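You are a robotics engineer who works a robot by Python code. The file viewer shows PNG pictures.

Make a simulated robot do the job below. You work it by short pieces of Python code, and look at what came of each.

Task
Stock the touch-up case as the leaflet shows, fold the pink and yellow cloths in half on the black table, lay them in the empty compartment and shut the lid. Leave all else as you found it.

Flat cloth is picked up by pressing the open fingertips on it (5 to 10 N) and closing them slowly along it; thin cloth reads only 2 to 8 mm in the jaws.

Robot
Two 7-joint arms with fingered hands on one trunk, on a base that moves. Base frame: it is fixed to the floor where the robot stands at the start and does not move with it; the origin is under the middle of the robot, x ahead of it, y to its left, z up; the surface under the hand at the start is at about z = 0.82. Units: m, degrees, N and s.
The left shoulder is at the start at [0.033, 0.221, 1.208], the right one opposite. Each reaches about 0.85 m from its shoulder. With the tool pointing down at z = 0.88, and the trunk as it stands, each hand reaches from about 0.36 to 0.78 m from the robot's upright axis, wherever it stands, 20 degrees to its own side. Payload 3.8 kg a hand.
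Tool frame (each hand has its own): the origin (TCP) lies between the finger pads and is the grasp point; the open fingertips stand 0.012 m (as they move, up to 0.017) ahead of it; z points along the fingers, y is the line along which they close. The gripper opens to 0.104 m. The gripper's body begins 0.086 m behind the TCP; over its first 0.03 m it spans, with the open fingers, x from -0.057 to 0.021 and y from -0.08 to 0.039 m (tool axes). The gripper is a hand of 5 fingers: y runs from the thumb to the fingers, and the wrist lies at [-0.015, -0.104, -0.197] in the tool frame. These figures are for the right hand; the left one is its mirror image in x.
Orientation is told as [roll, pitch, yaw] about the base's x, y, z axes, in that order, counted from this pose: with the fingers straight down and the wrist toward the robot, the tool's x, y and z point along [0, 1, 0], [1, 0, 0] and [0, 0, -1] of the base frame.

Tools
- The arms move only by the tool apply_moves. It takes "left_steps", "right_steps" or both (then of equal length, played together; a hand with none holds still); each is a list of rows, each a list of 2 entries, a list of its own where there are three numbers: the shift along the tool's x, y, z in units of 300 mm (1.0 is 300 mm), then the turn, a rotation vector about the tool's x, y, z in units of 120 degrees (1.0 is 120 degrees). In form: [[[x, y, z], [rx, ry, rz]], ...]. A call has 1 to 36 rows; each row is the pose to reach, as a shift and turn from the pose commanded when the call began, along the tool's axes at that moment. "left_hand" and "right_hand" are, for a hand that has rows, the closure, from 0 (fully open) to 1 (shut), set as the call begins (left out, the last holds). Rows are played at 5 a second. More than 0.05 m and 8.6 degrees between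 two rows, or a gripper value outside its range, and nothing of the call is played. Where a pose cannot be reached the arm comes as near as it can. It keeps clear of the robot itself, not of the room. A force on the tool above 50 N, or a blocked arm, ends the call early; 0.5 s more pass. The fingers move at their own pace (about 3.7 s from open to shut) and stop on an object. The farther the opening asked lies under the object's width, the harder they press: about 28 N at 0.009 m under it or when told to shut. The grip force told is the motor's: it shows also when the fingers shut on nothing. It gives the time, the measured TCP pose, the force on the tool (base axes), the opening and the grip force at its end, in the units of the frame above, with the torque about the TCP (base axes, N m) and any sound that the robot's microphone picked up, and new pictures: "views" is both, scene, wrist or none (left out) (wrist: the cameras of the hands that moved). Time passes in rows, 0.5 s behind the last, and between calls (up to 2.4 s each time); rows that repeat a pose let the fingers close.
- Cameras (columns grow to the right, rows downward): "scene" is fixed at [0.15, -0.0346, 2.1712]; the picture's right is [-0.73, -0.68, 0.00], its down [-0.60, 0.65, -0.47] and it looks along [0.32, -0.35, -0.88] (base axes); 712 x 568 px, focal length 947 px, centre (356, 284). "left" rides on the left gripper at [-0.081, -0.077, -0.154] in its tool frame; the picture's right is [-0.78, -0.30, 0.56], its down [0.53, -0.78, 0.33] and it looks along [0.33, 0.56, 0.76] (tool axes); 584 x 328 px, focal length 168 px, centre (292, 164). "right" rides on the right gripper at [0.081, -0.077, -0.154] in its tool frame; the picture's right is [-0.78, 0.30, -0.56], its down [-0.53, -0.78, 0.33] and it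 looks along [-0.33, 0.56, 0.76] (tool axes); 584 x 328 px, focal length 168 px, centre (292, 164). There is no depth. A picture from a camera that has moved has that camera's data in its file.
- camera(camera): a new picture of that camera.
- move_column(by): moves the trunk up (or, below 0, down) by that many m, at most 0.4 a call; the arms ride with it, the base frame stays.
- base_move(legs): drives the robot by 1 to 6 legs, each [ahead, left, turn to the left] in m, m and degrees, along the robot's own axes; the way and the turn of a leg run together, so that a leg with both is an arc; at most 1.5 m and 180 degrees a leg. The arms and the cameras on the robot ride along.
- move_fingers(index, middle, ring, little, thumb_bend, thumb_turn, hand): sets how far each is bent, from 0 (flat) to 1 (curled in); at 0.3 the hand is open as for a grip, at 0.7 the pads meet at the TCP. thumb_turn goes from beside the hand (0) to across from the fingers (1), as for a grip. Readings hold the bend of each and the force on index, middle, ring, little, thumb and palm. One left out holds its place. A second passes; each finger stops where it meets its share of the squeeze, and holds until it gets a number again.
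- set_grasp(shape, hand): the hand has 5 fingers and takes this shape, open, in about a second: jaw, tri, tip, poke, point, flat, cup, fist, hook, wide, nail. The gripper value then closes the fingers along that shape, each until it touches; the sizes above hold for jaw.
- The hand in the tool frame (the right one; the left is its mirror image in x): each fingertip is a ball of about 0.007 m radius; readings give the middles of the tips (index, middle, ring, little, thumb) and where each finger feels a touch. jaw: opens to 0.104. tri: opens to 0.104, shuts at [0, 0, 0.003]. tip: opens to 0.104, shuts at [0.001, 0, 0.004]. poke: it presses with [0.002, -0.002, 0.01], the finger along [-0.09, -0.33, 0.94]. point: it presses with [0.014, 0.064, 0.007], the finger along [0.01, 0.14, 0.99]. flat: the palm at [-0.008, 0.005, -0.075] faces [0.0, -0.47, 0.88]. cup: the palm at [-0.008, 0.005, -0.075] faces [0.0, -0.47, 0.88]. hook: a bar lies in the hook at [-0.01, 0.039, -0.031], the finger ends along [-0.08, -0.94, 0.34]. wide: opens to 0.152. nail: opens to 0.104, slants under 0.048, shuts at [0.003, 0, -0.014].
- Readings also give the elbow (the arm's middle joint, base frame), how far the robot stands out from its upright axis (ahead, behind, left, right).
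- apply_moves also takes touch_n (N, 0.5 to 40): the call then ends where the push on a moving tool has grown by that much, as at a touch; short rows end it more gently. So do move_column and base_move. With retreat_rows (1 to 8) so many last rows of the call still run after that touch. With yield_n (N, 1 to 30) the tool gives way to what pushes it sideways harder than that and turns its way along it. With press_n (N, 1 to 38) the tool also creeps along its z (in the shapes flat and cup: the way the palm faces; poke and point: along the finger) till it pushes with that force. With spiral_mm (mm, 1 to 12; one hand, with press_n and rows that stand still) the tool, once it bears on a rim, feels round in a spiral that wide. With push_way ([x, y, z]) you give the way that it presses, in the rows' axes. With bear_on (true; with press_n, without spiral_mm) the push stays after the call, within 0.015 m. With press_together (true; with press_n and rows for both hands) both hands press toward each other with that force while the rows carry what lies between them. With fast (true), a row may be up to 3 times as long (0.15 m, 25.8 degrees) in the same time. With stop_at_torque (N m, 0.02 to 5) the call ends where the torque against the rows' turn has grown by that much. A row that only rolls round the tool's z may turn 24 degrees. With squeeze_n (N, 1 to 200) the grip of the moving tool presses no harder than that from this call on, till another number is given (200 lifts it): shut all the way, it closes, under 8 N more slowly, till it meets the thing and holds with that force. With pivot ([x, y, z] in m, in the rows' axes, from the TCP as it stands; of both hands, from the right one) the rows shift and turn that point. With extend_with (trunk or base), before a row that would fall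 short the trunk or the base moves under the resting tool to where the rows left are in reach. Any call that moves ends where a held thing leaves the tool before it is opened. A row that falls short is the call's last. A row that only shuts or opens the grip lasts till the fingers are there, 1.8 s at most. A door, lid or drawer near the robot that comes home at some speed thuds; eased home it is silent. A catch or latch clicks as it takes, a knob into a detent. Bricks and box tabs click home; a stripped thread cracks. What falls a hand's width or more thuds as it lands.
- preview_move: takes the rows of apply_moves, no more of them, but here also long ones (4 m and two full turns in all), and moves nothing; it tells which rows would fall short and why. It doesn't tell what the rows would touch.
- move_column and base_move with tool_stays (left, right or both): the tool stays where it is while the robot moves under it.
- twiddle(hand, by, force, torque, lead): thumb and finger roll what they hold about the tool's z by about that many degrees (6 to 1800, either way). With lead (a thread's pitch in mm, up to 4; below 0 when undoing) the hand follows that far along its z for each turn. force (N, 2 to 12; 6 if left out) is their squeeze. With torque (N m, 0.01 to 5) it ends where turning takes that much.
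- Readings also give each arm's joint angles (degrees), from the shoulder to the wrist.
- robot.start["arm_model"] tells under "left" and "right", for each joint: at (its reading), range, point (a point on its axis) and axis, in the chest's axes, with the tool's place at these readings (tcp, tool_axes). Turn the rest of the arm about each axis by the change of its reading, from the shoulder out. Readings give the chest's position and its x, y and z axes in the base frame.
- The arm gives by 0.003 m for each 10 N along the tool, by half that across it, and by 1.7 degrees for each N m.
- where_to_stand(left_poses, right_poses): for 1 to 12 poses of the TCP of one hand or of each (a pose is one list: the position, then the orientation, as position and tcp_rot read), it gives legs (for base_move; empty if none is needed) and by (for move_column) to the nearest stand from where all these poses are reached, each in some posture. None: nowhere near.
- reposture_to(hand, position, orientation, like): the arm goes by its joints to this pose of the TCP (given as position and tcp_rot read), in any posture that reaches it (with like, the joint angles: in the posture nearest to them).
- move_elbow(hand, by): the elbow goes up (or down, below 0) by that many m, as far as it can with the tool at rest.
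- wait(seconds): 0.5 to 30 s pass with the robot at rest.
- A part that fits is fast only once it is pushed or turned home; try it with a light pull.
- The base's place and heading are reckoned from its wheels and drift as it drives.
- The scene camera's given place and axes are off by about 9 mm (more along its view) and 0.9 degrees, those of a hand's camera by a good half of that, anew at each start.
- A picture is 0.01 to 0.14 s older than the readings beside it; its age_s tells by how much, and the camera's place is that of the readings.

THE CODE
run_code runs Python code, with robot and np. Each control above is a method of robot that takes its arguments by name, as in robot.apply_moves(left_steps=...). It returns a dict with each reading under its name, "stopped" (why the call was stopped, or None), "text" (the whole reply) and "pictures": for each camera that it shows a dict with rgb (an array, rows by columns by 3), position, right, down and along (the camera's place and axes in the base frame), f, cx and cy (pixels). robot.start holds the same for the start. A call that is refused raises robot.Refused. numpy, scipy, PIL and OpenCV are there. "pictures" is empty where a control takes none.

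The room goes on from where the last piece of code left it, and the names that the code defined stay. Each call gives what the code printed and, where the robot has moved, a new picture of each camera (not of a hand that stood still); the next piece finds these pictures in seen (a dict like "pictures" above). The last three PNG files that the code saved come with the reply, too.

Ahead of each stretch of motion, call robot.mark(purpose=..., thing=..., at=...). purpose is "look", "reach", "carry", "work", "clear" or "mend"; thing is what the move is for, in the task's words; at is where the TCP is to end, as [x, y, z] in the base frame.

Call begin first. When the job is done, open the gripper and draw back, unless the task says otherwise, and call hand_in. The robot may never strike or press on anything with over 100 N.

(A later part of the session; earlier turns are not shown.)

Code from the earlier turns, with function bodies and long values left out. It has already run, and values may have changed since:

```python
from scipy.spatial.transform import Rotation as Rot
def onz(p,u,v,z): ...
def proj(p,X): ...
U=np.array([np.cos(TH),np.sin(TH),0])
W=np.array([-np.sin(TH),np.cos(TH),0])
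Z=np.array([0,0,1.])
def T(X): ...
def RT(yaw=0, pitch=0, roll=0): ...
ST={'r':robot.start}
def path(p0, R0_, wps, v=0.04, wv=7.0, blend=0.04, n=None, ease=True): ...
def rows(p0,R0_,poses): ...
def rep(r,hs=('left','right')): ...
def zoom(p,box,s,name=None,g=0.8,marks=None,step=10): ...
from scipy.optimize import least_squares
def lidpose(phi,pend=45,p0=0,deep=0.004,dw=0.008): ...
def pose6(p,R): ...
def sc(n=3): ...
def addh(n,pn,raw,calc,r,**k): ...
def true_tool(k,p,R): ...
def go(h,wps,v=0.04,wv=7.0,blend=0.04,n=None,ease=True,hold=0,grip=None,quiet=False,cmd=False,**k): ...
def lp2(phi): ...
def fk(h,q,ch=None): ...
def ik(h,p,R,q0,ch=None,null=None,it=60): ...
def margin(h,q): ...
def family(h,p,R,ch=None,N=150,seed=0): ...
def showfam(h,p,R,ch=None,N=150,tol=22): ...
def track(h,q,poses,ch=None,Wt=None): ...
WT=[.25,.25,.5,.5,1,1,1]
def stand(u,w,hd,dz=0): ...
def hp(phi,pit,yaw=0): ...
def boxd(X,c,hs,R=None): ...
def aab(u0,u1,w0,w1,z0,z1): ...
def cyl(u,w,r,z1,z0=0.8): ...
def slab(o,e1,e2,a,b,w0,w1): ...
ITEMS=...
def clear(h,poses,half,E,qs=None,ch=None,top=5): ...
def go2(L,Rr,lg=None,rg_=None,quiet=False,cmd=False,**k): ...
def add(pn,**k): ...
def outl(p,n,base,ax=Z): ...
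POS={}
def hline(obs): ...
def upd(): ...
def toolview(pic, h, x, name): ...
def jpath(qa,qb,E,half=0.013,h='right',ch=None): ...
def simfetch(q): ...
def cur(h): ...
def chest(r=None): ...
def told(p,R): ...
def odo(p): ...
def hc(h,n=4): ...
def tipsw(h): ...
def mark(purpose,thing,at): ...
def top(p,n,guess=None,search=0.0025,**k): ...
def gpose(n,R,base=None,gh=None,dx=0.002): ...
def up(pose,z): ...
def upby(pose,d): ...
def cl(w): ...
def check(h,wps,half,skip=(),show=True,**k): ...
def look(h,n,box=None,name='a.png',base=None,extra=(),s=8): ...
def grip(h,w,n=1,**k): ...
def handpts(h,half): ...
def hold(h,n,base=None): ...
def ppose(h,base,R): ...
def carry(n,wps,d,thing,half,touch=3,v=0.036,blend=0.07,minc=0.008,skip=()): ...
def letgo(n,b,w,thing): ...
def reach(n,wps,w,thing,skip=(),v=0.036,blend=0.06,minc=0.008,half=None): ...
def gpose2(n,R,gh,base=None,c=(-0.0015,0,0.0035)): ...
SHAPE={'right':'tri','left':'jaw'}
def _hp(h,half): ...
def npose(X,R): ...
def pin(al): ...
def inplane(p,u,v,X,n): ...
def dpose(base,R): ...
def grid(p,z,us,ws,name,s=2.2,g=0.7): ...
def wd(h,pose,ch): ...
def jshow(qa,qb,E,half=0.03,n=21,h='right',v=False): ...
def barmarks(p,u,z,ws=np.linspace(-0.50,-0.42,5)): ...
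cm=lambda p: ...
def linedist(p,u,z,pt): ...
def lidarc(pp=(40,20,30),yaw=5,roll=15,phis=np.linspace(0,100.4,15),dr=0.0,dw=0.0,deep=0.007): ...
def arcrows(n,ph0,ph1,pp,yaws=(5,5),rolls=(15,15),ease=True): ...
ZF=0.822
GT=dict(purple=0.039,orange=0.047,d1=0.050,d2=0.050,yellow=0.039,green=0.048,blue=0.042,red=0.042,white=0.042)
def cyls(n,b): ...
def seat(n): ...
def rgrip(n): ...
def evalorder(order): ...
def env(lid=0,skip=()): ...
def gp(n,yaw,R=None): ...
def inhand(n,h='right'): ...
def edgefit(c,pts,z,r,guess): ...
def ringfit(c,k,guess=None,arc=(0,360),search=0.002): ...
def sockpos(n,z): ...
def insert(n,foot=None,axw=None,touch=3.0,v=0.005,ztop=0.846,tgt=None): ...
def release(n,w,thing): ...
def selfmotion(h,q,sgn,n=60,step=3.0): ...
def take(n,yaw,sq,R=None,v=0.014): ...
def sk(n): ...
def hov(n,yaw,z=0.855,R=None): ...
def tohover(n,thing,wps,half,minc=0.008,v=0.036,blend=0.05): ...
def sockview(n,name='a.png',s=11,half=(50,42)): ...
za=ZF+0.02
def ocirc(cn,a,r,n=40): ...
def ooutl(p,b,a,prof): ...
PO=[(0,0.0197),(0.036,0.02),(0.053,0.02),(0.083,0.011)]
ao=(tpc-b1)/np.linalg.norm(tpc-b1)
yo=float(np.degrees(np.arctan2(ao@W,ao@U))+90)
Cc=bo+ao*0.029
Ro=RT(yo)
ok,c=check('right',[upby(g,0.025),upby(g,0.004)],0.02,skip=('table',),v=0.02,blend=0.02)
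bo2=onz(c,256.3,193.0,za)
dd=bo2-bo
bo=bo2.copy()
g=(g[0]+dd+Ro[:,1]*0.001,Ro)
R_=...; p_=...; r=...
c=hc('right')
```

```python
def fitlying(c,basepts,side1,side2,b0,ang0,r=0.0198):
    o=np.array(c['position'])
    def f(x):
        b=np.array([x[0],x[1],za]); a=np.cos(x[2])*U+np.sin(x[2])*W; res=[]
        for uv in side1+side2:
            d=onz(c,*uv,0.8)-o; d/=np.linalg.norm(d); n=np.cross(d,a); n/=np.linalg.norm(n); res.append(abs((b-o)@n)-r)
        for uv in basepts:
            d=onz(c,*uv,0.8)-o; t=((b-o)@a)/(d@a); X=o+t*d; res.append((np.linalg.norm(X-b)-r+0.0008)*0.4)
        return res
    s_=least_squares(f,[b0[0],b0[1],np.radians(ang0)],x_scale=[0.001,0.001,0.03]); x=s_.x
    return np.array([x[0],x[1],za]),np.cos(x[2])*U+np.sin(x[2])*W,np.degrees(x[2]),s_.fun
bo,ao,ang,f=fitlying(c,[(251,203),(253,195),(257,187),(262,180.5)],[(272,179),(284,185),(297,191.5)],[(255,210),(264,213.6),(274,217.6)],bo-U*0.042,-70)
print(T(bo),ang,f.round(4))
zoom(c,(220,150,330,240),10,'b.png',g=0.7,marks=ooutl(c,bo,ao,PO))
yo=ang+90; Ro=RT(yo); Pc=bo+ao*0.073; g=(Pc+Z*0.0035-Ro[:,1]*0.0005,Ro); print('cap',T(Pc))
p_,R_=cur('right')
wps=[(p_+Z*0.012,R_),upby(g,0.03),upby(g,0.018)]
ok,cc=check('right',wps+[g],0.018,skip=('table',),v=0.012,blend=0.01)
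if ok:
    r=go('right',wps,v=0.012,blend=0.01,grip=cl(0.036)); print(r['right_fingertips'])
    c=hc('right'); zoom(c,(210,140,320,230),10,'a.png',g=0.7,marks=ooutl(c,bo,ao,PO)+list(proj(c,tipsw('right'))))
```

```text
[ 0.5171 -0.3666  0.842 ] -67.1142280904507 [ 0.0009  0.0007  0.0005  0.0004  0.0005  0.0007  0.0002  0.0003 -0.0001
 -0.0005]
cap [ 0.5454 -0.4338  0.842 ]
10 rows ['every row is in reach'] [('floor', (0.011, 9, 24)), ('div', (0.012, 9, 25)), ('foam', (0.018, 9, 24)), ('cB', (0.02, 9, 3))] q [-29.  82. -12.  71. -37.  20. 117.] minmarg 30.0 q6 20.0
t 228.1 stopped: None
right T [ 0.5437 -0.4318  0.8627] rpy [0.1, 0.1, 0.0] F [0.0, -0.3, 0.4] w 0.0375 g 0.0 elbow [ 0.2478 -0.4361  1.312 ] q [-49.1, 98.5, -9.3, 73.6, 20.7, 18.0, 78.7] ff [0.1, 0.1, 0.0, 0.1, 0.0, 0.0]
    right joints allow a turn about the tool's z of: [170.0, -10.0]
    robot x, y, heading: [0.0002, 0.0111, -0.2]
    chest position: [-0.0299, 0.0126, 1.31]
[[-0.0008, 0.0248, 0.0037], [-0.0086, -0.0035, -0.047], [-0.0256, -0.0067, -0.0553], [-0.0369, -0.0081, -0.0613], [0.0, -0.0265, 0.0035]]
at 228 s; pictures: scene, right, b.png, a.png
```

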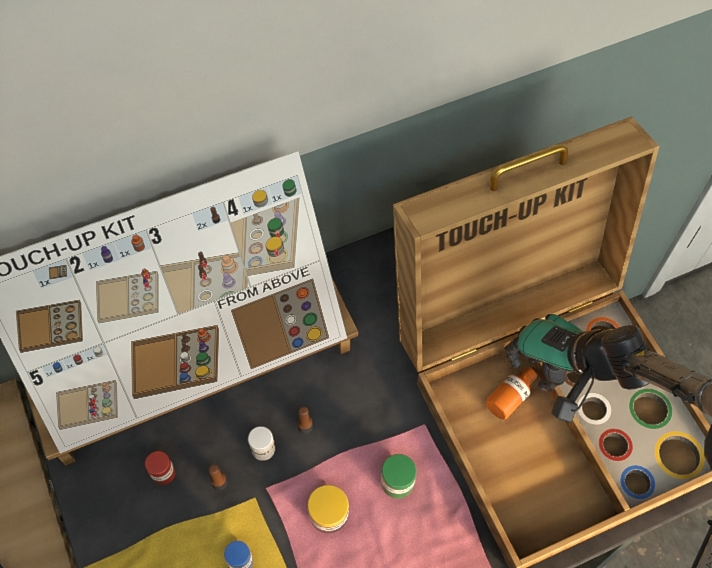

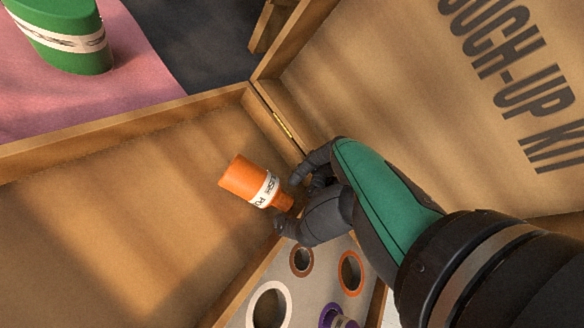

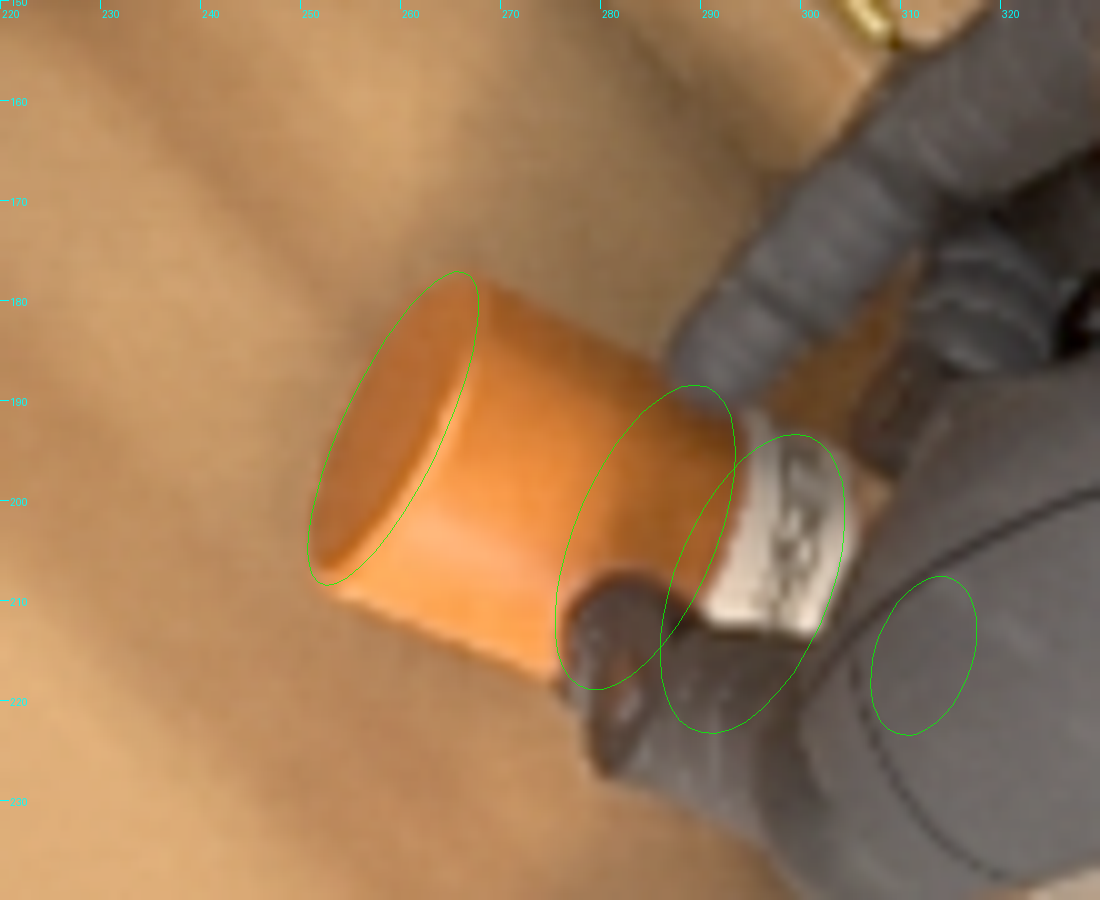

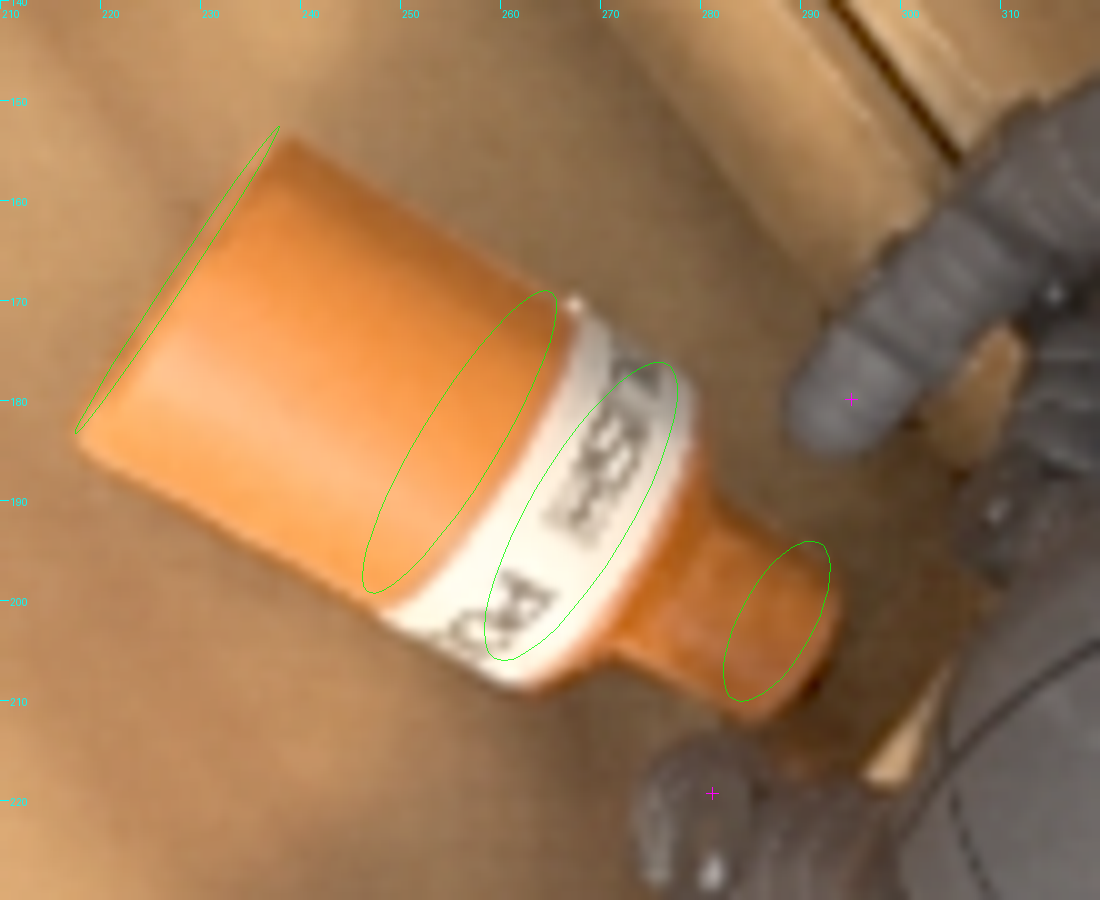

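```python
bo,ao,ang,f=fitlying(c,[],[(243,155.7),(252,161.2),(263,168.2)],[(222,187),(234,193.5),(246,200.5)],bo,ang,r=0.0203)
o=np.array(c['position']); d_=onz(c,227.8,168.6,0.8)-o; X=o+d_*((za-o[2])/d_[2]); print('base along',(X-bo)@ao); bo=bo+ao*((X-bo)@ao)
print(T(bo),ang,f.round(4))
Ro=RT(ang+90); Pc=bo+ao*0.0725; g=(Pc+Z*0.0032-Ro[:,1]*0.0000+Ro[:,0]*0.0003,Ro); print('cap',T(Pc))
r=go('right',[g],v=0.007)
r=grip('right',0.0,n=2,squeeze_n=6); print(r.get('right_touch'))
c=hc('right'); zoom(c,(210,140,320,230),10,'a.png',g=0.7,marks=ooutl(c,bo,ao,PO)+list(proj(c,tipsw('right'))))
```

```text
base along -0.16819029491117157
[ 0.5169 -0.3672  0.842 ] -68.23959284482703 [-0.0001  0.0002  0.0003  0.     -0.0001  0.0003]
cap [ 0.5438 -0.4345  0.842 ]
t 229.5 stopped: None
right T [ 0.5434 -0.4305  0.8453] rpy [0.1, 0.2, -1.1] F [0.1, -0.3, 0.6] w 0.0375 g 0.2 elbow [ 0.2539 -0.432   1.3009] q [-67.4, 98.7, 7.0, 71.5, 27.3, 17.4, 73.5] ff [0.1, 0.1, 0.0, 0.1, 0.0, 0.0]
    right joints allow a turn about the tool's z of: [170.0, 0.0]
    robot x, y, heading: [0.0002, 0.0111, -0.2]
    chest position: [-0.0296, 0.0126, 1.3104]
t 231.4 None w 0.018 g 6.1 ff [5.2, 0.0, 0.1, 0.0, 5.3, 0.1] F [0.2, -0.2, 0.4] [[-0.0004, 0.0151, 0.003], [-0.0092, -0.002, -0.0538], [-0.0249, -0.0067, -0.0619], [-0.036, -0.0079, -0.0668], [0.0004, -0.0165, 0.0026]]
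[[-0.0004, 0.0098, 0.002], None, None, None, [0.0001, -0.0107, 0.0013]]
at 231 s; pictures: scene, right, a.png
```

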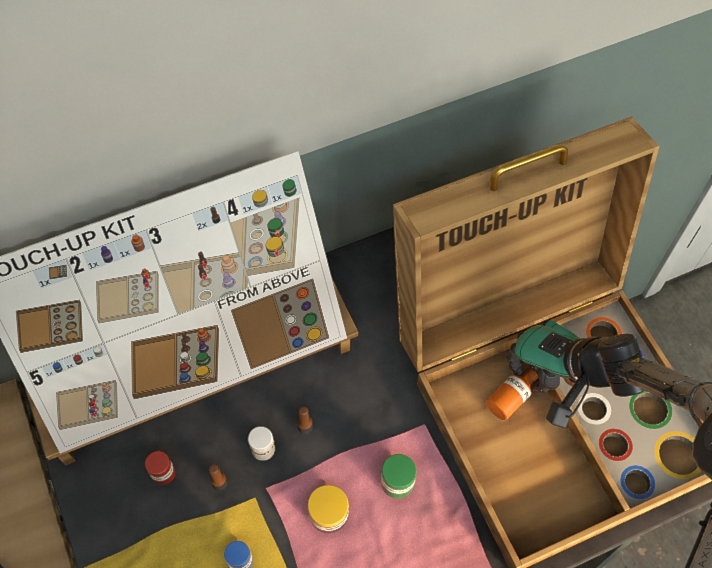

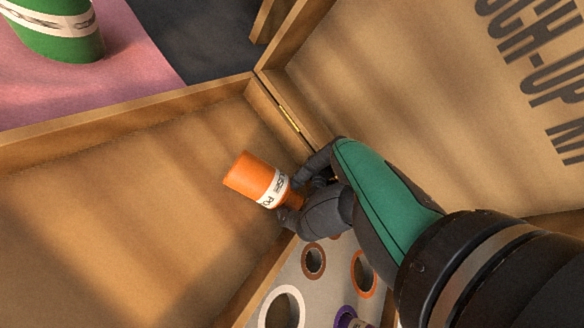

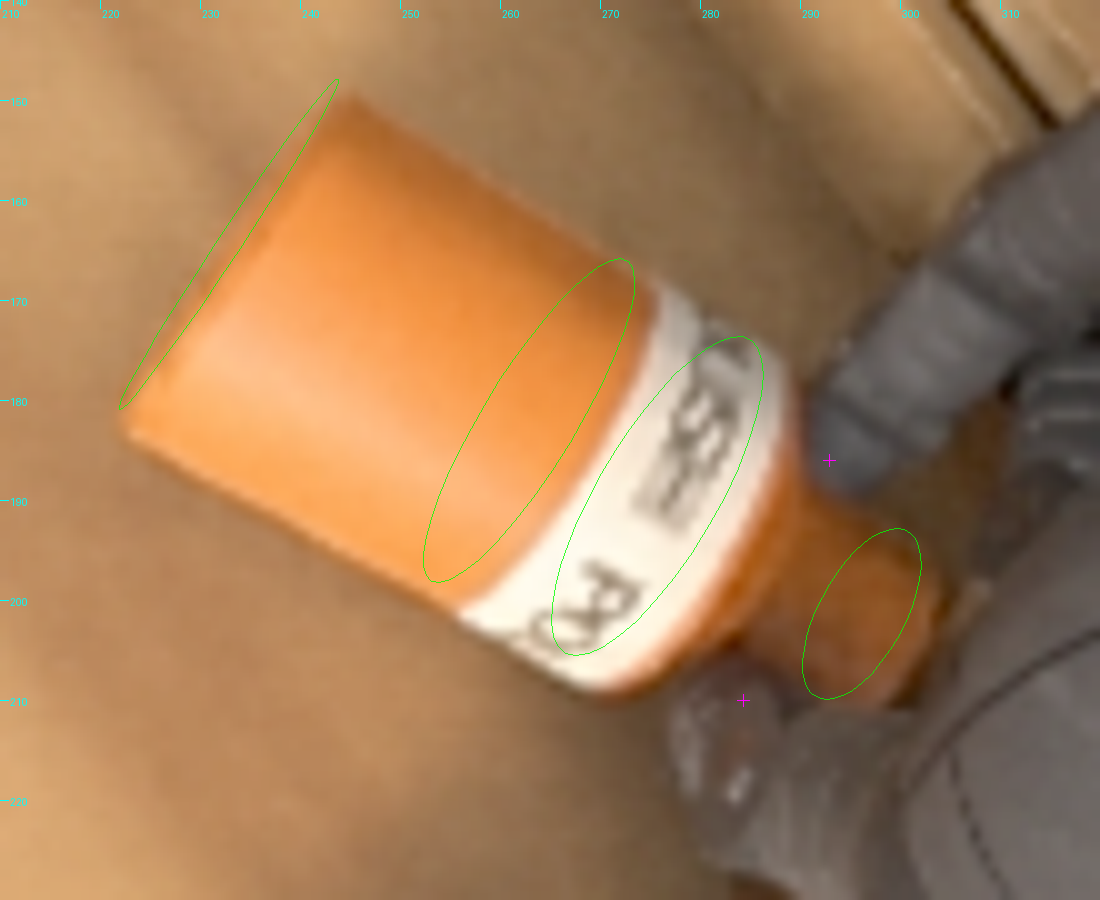

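```python
p_,R_=cur('right'); Ept=bo+ao*0.002-Z*0.02; pin=p_+R_[:,2]*0.0028; v0=pin-Ept; print(v0@ao,v0[2])
axr=np.cross(ao,Z); n=17; k=np.arange(n)+0.5; sp=np.minimum(1,np.minimum(k+0.3,n-k+0.1)/2.5); an=np.cumsum(sp)/sp.sum()*90
ps=[(Ept+Rot.from_rotvec(axr*np.radians(a)).apply(v0)*(1-0.008*a/90)-R_[:,2]*0.0028,R_) for a in an]
print(T(ps[-1][0]),T(ps[8][0])); pv=robot.preview_move(right_steps=rows(p_,R_,ps))['text'].split('\n')[0]; print(pv)
o=track('right',ST['r']['right_joint angles'],ps,None,WT); print([a.round(0).tolist() for a,e in o[::4]])
if 'every row' in pv:
    r=robot.apply_moves(right_steps=rows(p_,R_,ps)); ST['r']=r; rep(r,('right',)); print(r.get('right_touch'))
    bu_=Ept-ao*0.02; c=look('right','orange',base=bu_)
```

```text
0.07020680186117247 0.020400021323174977
[ 0.5101 -0.3503  0.8944] [ 0.5291 -0.398   0.8906]
every row is in reach
[[-65.0, 98.0, 5.0, 72.0, 25.0, 17.0, 75.0], [-36.0, 101.0, -23.0, 80.0, 30.0, 15.0, 72.0], [-25.0, 106.0, -34.0, 88.0, 44.0, 12.0, 61.0], [-16.0, 106.0, -40.0, 95.0, 55.0, 6.0, 49.0], [-2.0, 103.0, -50.0, 99.0, 64.0, 0.0, 35.0]]
t 235.0 stopped: None
right T [ 0.5101 -0.3467  0.8962] rpy [0.1, 0.0, -1.0] F [0.2, -1.0, 3.3] w 0.0177 g 5.7 elbow [ 0.2222 -0.4464  1.353 ] q [-1.6, 103.0, -50.1, 99.3, 36.9, 0.4, 62.3] ff [4.5, 0.0, 0.0, 0.0, 4.5, 0.0]
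    right joints allow a turn about the tool's z of: [0.0, -60.0]
    robot x, y, heading: [0.0002, 0.0111, -0.2]
    chest position: [-0.0301, 0.0129, 1.3104]
[[0.002, 0.0088, 0.0026], None, None, None, [0.002, -0.0091, 0.0025]]
at 235 s; pictures: scene, right, a.png
```

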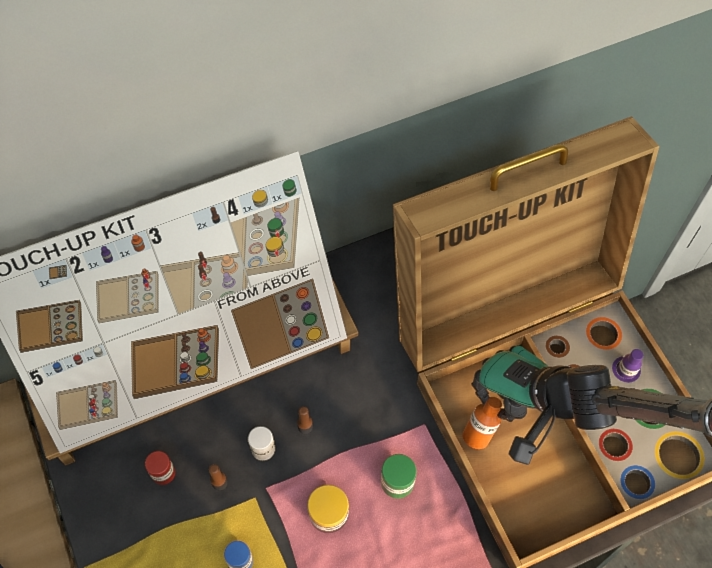

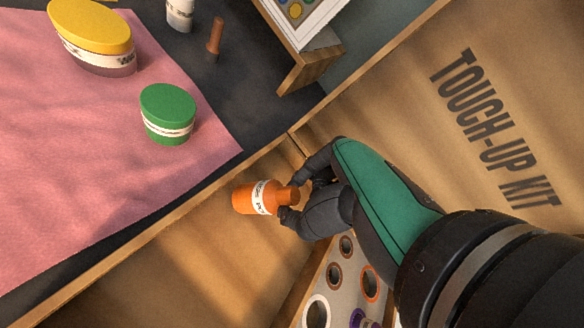

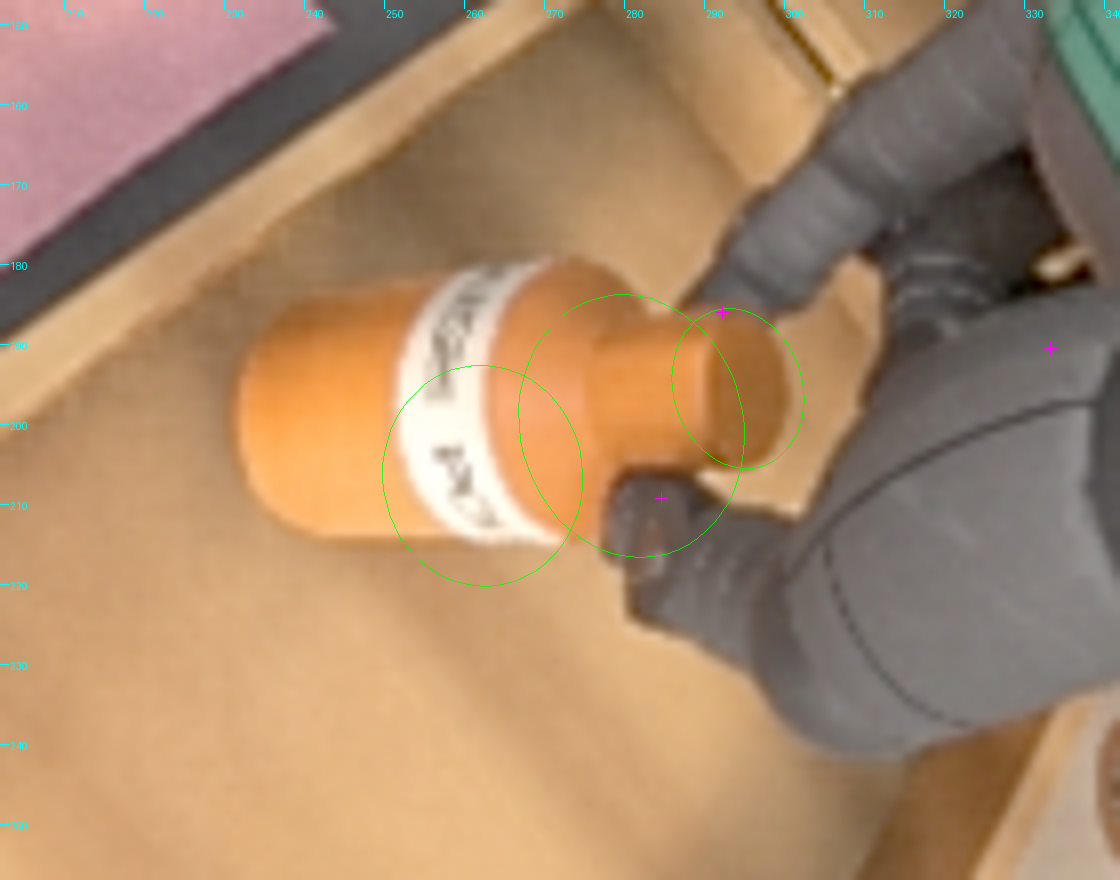

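```python
p_,R_=cur('right'); s=sc()
def tiltpose(th,dx=0.0,L=0.0715,dy=0):
    a=Rot.from_rotvec(axr*np.radians(-th)).apply(Z); pin=p_+R_@np.array([0.001+dx,dy,0.0028]); return pin-a*L,a
o=np.array(c['position'])
def f(x):
    b,a=tiltpose(x[0],x[1],x[2],x[3]); res=[]
    for uv in [(246,182.7),(256,181.3),(245,213.8),(255,214)]:
        d=onz(c,*uv,0.8)-o; d/=np.linalg.norm(d); n=np.cross(d,a); n/=np.linalg.norm(n); res.append(abs((b-o)@n)-0.02)
    for uv,h,rr in [((231.7,199),0.001,0.02),((233.5,190),0.001,0.02),((234,207.5),0.001,0.02),((251.7,197),0.037,0.0203),((262.7,197),0.054,0.0203),((290.3,195),0.083,0.0108),((300.6,195.5),0.083,0.0108),((295,185.5),0.083,0.0108),((296,205.2),0.083,0.0108)]:
        d=onz(c,*uv,0.8)-o; cn=b+a*h; t=((cn-o)@a)/(d@a); res.append((np.linalg.norm(o+t*d-cn)-rr)*0.6)
    res.append(b[2]-0.0195*np.sin(np.radians(x[0]))-ZF)
    return res
s_=least_squares(f,[20,0,0.0715,0],x_scale=[1,0.001,0.001,0.001]); print(s_.x,s_.fun.round(4)); b_,a_=tiltpose(*s_.x); print(T(b_),T(a_))
zoom(c,(220,165,320,235),11,'a.png',g=0.7,marks=ooutl(c,b_,a_,PO))
zoom(s,(445,380,525,460),12,'s.png',g=0.7,marks=ooutl(s,b_,a_,PO))
```

```text
[ 2.32705303e+01  4.12292876e-03  6.85170558e-02 -4.05875780e-03] [-0.0005  0.0006  0.0015  0.0004  0.0006  0.0007  0.0006 -0.0001 -0.0005
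 -0.0011  0.0008  0.0018 -0.0018  0.0008]
[ 0.4948 -0.3219  0.8305] [ 0.1465 -0.3669  0.9186]
at 235 s; pictures: a.png, s.png
```

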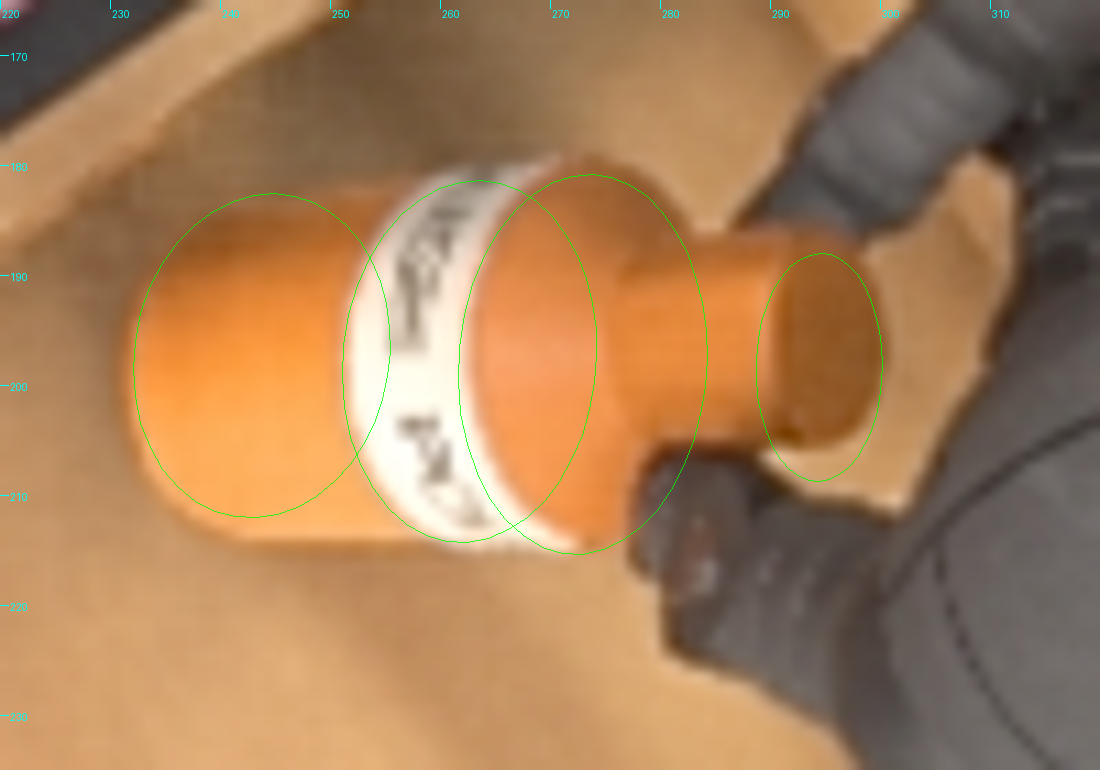

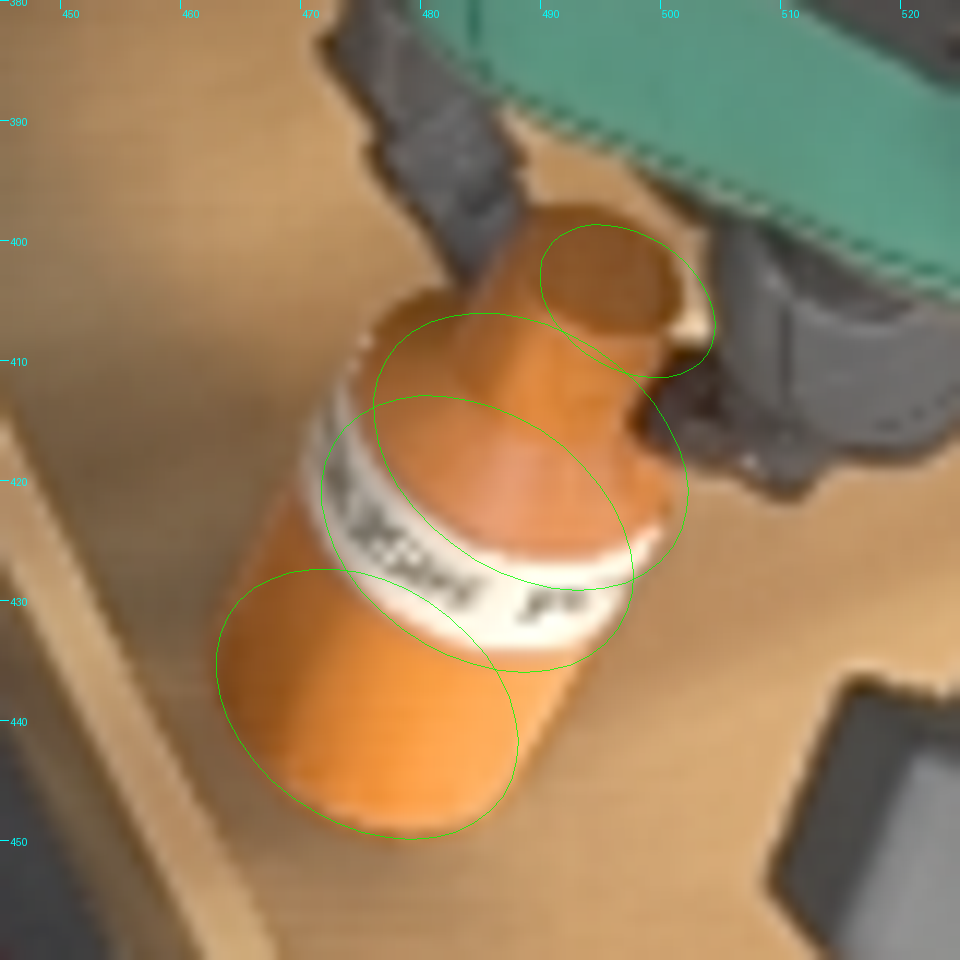

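```python
a_=a_+U*0.02; a_/=np.linalg.norm(a_)
rv=np.cross(a_,Z); ang=np.degrees(np.arcsin(np.linalg.norm(rv))); rv/=np.linalg.norm(rv); hd_=a_*[1,1,0]; hd_/=np.linalg.norm(hd_)
E2=b_+0.0195*(hd_*np.cos(np.radians(ang))-Z*np.sin(np.radians(ang))); E2[2]=ZF; print(ang,T(E2))
n=8; k=np.arange(n)+0.5; sp=np.minimum(1,np.minimum(k+0.3,n-k+0.1)/2.2); ps=[]
for a in np.cumsum(sp)/sp.sum()*(ang-1):
    Q_=Rot.from_rotvec(rv*np.radians(a)).as_matrix(); ps.append((E2+Q_@(p_-E2),Q_@R_))
print(clear('right',ps,0.02,env(100.4,('table',))))
pv=robot.preview_move(right_steps=rows(p_,R_,ps))['text'].split('\n')[0]; print(pv)
if 'every row' in pv:
    r=robot.apply_moves(right_steps=rows(p_,R_,ps)); ST['r']=r; rep(r,('right',)); print(r.get('right_touch'))
    bu_=E2-hd_*0.0195; c=look('right','orange',base=bu_); s=sc(); zoom(s,(440,380,520,465),11,'s.png',g=0.7,marks=outl(s,'orange',bu_))
```

```text
23.68205769999721 [ 0.5022 -0.3381  0.822 ]
[('cL', (0.039, 7, 0)), ('floor', (0.061, 7, 24)), ('cB', (0.073, 0, 0)), ('lidL', (0.076, 1, 3)), ('lidB', (0.078, 0, 0))]
every row is in reach
t 237.0 stopped: None
right T [ 0.4978 -0.3195  0.8951] rpy [-22.7, -0.6, -1.0] F [-0.4, -1.0, 2.5] w 0.0174 g 6.2 elbow [ 0.2092 -0.4565  1.32  ] q [25.8, 96.9, -72.4, 115.3, 5.3, -37.4, 73.5] ff [3.8, 0.1, 0.0, 0.0, 3.8, 0.0]
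    right joints allow a turn about the tool's z of: [140.0, -20.0]
    robot x, y, heading: [0.0002, 0.0111, -0.2]
    chest position: [-0.0299, 0.0128, 1.3104]
[[0.0034, 0.0082, 0.0027], None, None, None, [0.0023, -0.0096, 0.0009]]
at 237 s; pictures: scene, right, a.png, s.png
```

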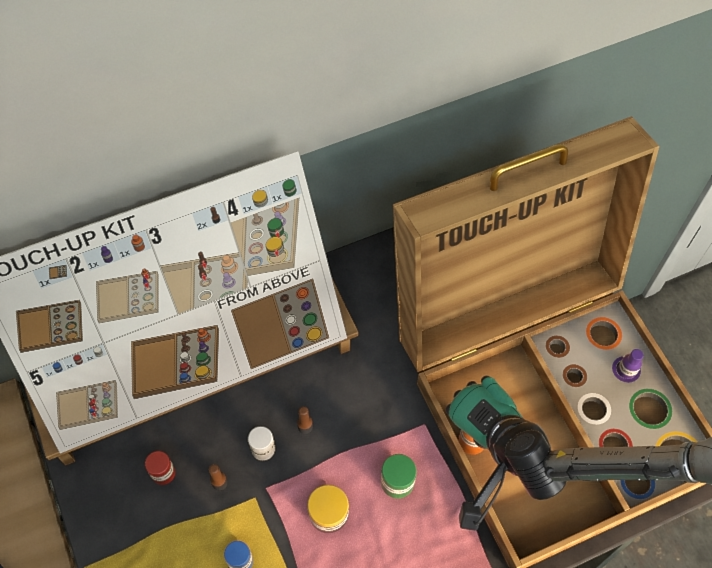

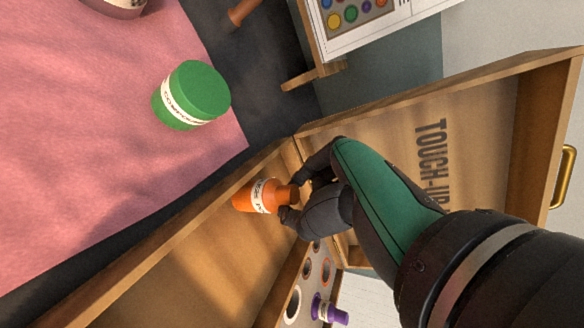

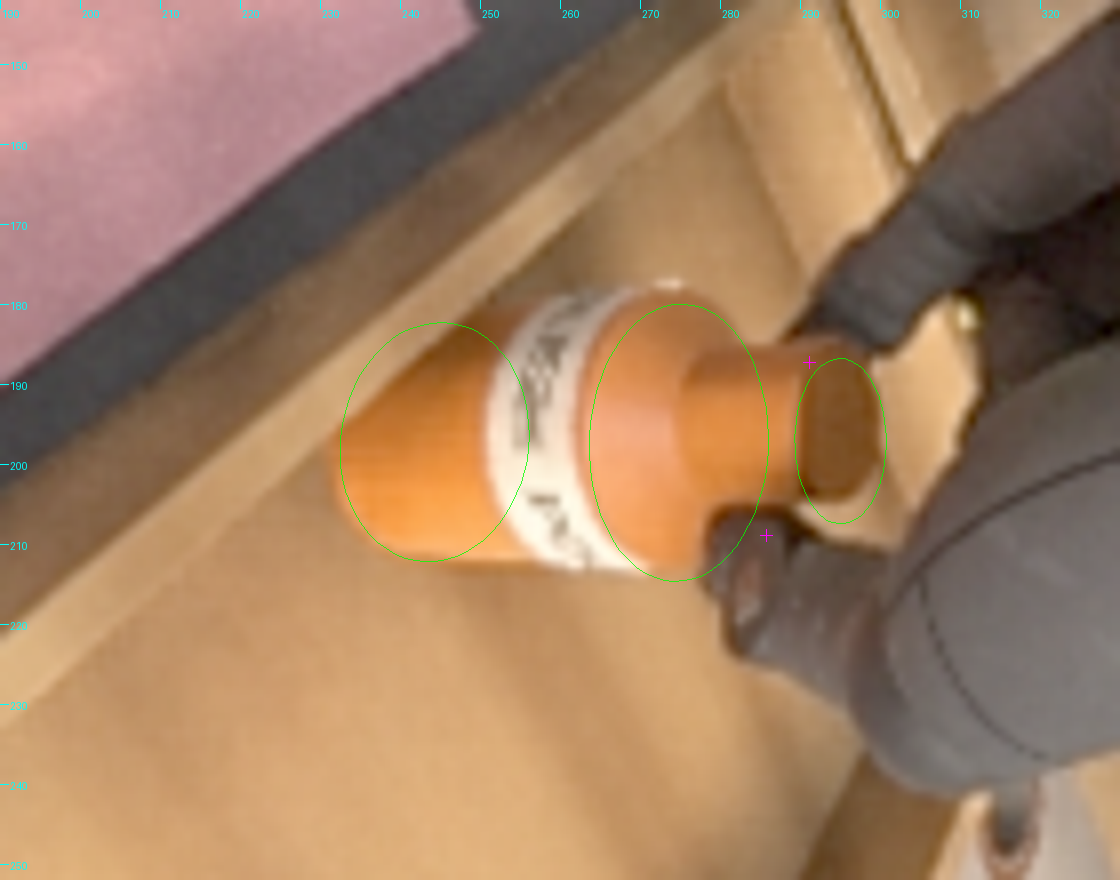

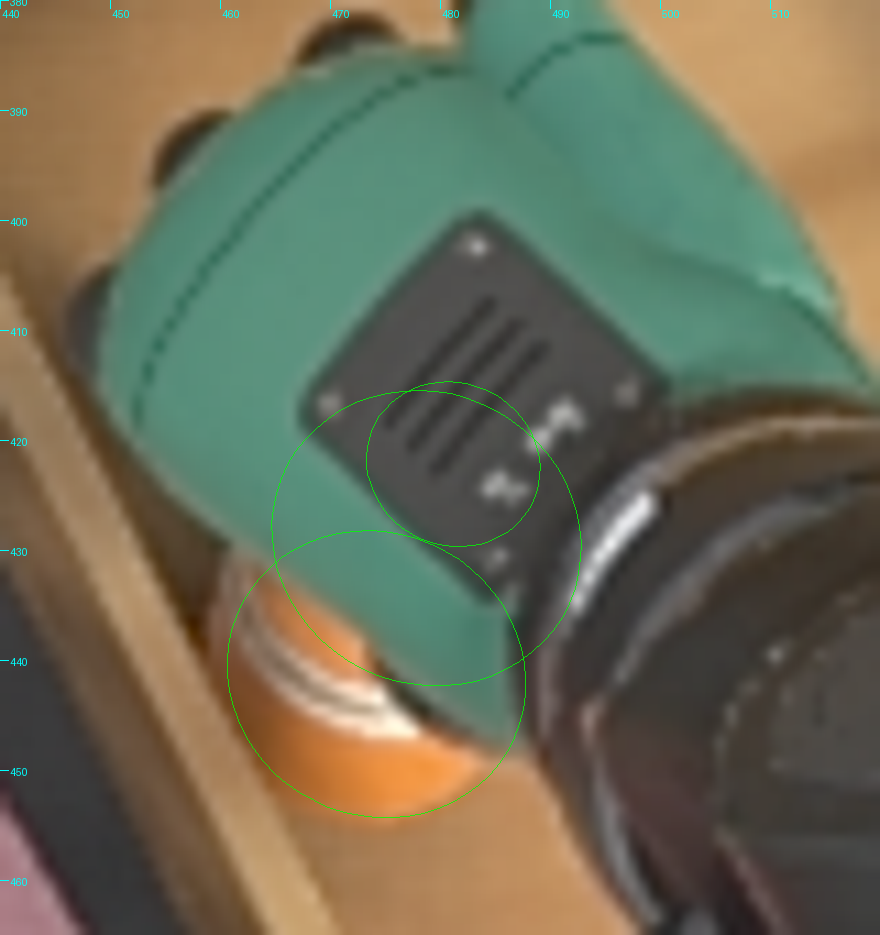

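```python
POS['orange']=bu_.copy(); upd()
r=grip('right',0.046)
c=look('right','orange'); b,rr,e=top(c,'orange',search=0.003); print(T(b),rr,e)
SHAPE['right']='jaw'
def evalone(n,gh,done,half,yaws=range(-90,31,15)):
    E0={k:v for k,v in env(100.4).items() if k not in POS and k.replace('_cap','') not in POS and k not in('foam','floor','table')}
    for m in done: E0.update(cyls(m,seat(m)))
    res=[]
    for yaw in yaws:
        g=gpose2(n,RT(yaw),gh,base=seat(n),c=(-0.002,0,0.0035)); c=clear('right',[g,upby(g,0.03)],half,E0,top=1)[0]; res.append('%d:%.0f%s'%(yaw,c[1][0]*1000,'('+c[0][:6]+')'))
    print(n,' '.join(res))
done=['purple']
for n,gh in [('orange',0.041),('d1',0.05),('d2',0.05),('yellow',0.040),('green',0.047),('blue',0.042),('red',0.042),('white',0.042)]:
    if n[0]!='d': evalone(n,gh,done,rgrip(n)+0.005)
    done.append(n)
SHAPE['right']='tip'
for a,el,m in selfmotion('right',ST['r']['right_joint angles'],-1,n=60)[::8]: print(a.round(0),el.round(2),m.round(0))
```

```text
t 238.7 None w 0.0459 g 0.0 ff [0.1, 0.0, 0.0, 0.0, 0.0, 0.1] F [-0.3, -0.4, 0.5] [[0.0003, 0.03, 0.0037], [-0.0094, -0.0038, -0.048], [-0.0248, -0.0072, -0.0564], [-0.0367, -0.0074, -0.062], [-0.0006, -0.0313, 0.0028]]
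[ 0.4948 -0.3181  0.822 ] 0.010345784070333288 0.0003690201925741453
orange -90:14(cR) -75:13(cR) -60:11(cR) -45:10(cB) -30:8(cB) -15:7(cB) 0:7(cB) 15:7(cB) 30:6(lidB)
yellow -90:7(cR) -75:7(cR) -60:7(cR) -45:8(cR) -30:6(cF) -15:4(cF) 0:3(cF) 15:3(cF) 30:5(cF)
green -90:15(cR) -75:15(cR) -60:15(cR) -45:15(cR) -30:11(purple) -15:4(purple) 0:5(purple) 15:4(purple) 30:0(purple)
blue -90:5(div) -75:5(div) -60:5(div) -45:3(yellow) -30:4(yellow) -15:4(yellow) 0:5(cF) 15:5(cF) 30:6(cF)
red -90:5(div) -75:5(div) -60:5(div) -45:6(div) -30:3(green) -15:-1(green) 0:4(green) 15:5(blue) 30:7(div)
white -90:5(div) -75:5(div) -60:2(green) -45:5(green) -30:5(d2_cap) -15:-2(d2_cap) 0:-0(d2_cap) 15:-2(d2_cap) 30:-3(d2_cap)
[ 28.  97. -74. 115.   5. -37.  73.] [ 0.21 -0.46  1.32] 29.0
[ 45.  96. -91. 115.   6. -38.  70.] [ 0.2  -0.46  1.31] 29.0
[  63.   97. -107.  115.    7.  -38.   67.] [ 0.2  -0.47  1.31] 29.0
[  80.   98. -123.  115.    9.  -38.   64.] [ 0.19 -0.47  1.3 ] 24.0
[  98.  100. -138.  115.   10.  -39.   59.] [ 0.18 -0.47  1.28] 9.0
[ 108.  103. -147.  115.   12.  -39.   54.] [ 0.17 -0.47  1.27] 0.0
[ 108.  103. -147.  115.   12.  -39.   54.] [ 0.17 -0.47  1.27] 0.0
[ 108.  103. -147.  115.   12.  -39.   54.] [ 0.17 -0.47  1.27] 0.0
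at 239 s; pictures: scene, right, a.png
```

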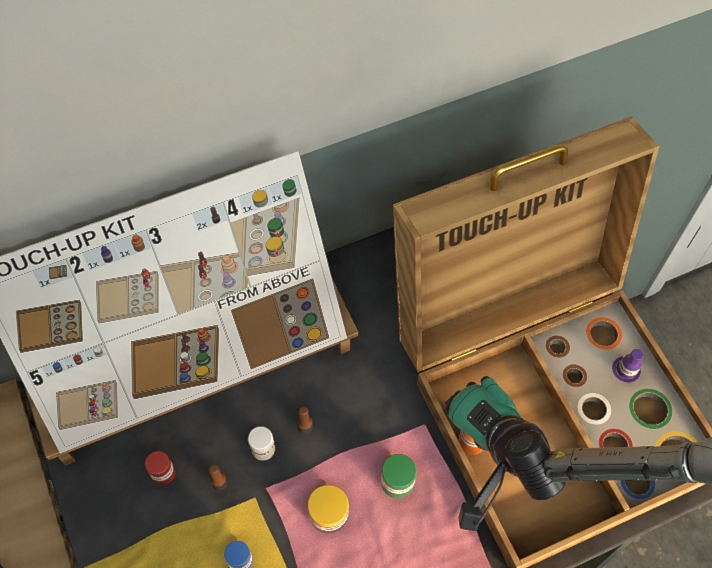

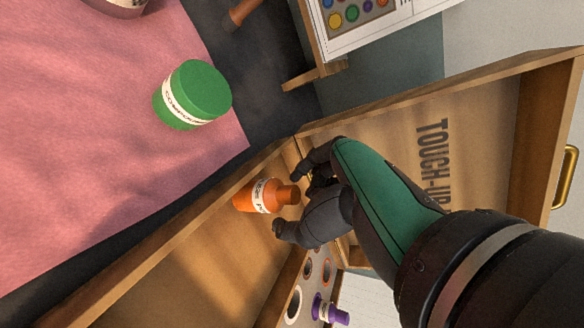

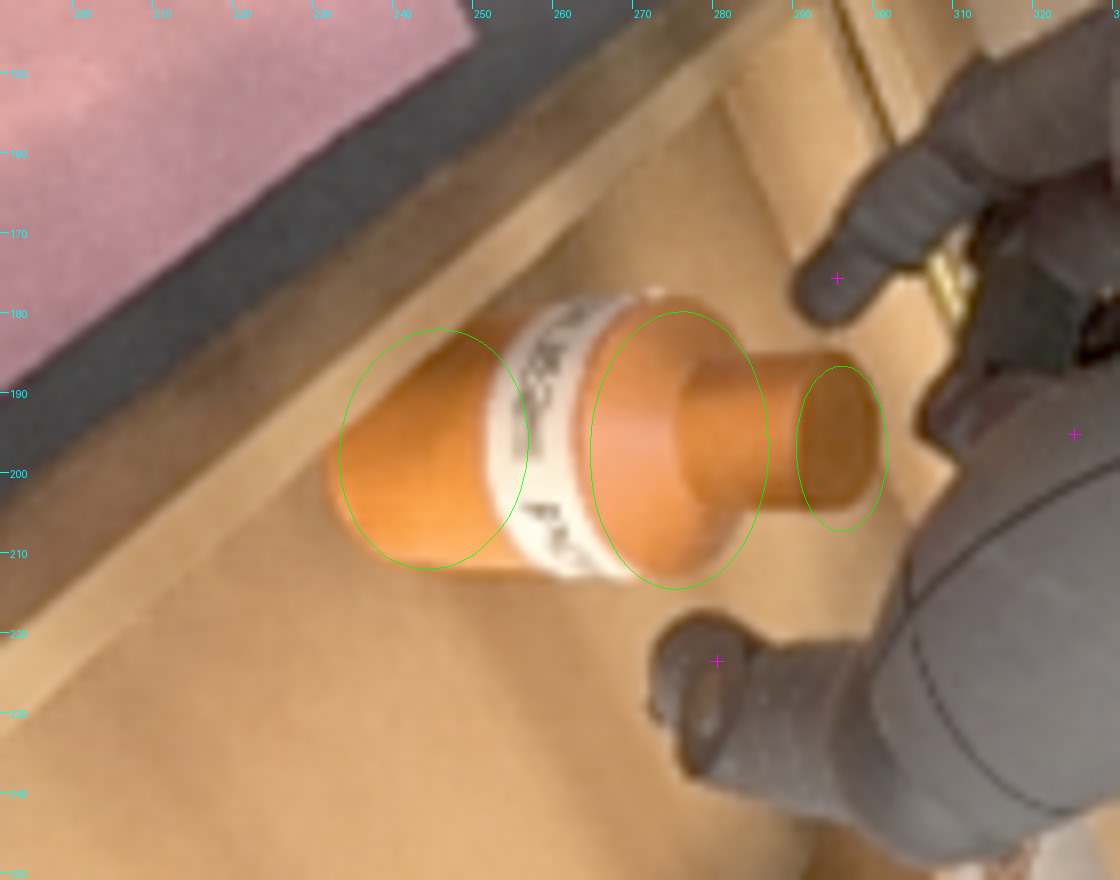

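```python
POS['orange']=b.copy(); upd(); GT['orange']=0.041
CX=[-0.002]
def gp(n,yaw,R=None): return gpose2(n,RT(yaw) if R is None else R,GT[n],c=(CX[0] if SHAPE['right']=='jaw' else 0,0.0,0.0035))
p_,R_=cur('right'); SHAPE['right']='jaw'; g=gp('orange',-50); SHAPE['right']='tip'; hv=up(g,0.932)
wps=[(p_+Z*0.022,RT(12,0,-15)),hv]
ok,cc=check('right',wps,0.023,skip=('table',),v=0.02,wv=7.5,blend=0.02)
SHAPE['right']='jaw'
q=track('right',ST['r']['right_joint angles'],path(p_,R_,wps+[g],v=0.02),None,WT)[-1][0]; print(q.round(0),clear('right',[hv,upby(g,0.03),g],0.028,env(100.4,('table',))))
if ok and cc[0][1][0]>0.004:
    r=go('right',wps,v=0.02,wv=7.5,blend=0.02)
    r=robot.set_grasp(shape='jaw',hand='right'); ST['r']=r
    c=look('right','orange'); b,rr,e=top(c,'orange',search=0.003); print(T(b),T(POS['orange']),rr,e)
```

```text
13 rows ['every row is in reach'] [('orange', (0.006, 0, 24)), ('orange_cap', (0.007, 2, 24)), ('cL', (0.04, 0, 0)), ('floor', (0.063, 0, 24))] q [ 31.  91. -63. 117.  37. -74. 118.] minmarg 26.0 q6 74.0
[ 29.  83. -68. 108.  30. -70. 122.] [('cL', (0.004, 2, 24)), ('orange', (0.006, 2, 24)), ('orange_cap', (0.007, 2, 27)), ('floor', (0.032, 2, 24)), ('green', (0.064, 2, 25))]
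t 241.7 stopped: None
right T [ 0.4958 -0.3136  0.9317] rpy [0.0, -0.1, -73.2] F [0.2, -0.3, 0.6] w 0.0462 g 0.1 elbow [ 0.2244 -0.4495  1.299 ] q [33.3, 91.1, -65.5, 116.5, 36.9, -73.8, 118.2] ff [0.1, 0.0, 0.1, 0.0, 0.2, 0.0]
    right joints allow a turn about the tool's z of: [90.0, -70.0]
    robot x, y, heading: [0.0002, 0.0111, -0.2]
    chest position: [-0.0297, 0.0126, 1.3104]
[ 0.4955 -0.3175  0.822 ] [ 0.4948 -0.3181  0.822 ] 0.010455860079528161 0.00028314850001968407
at 245 s; pictures: scene, right, a.png
```

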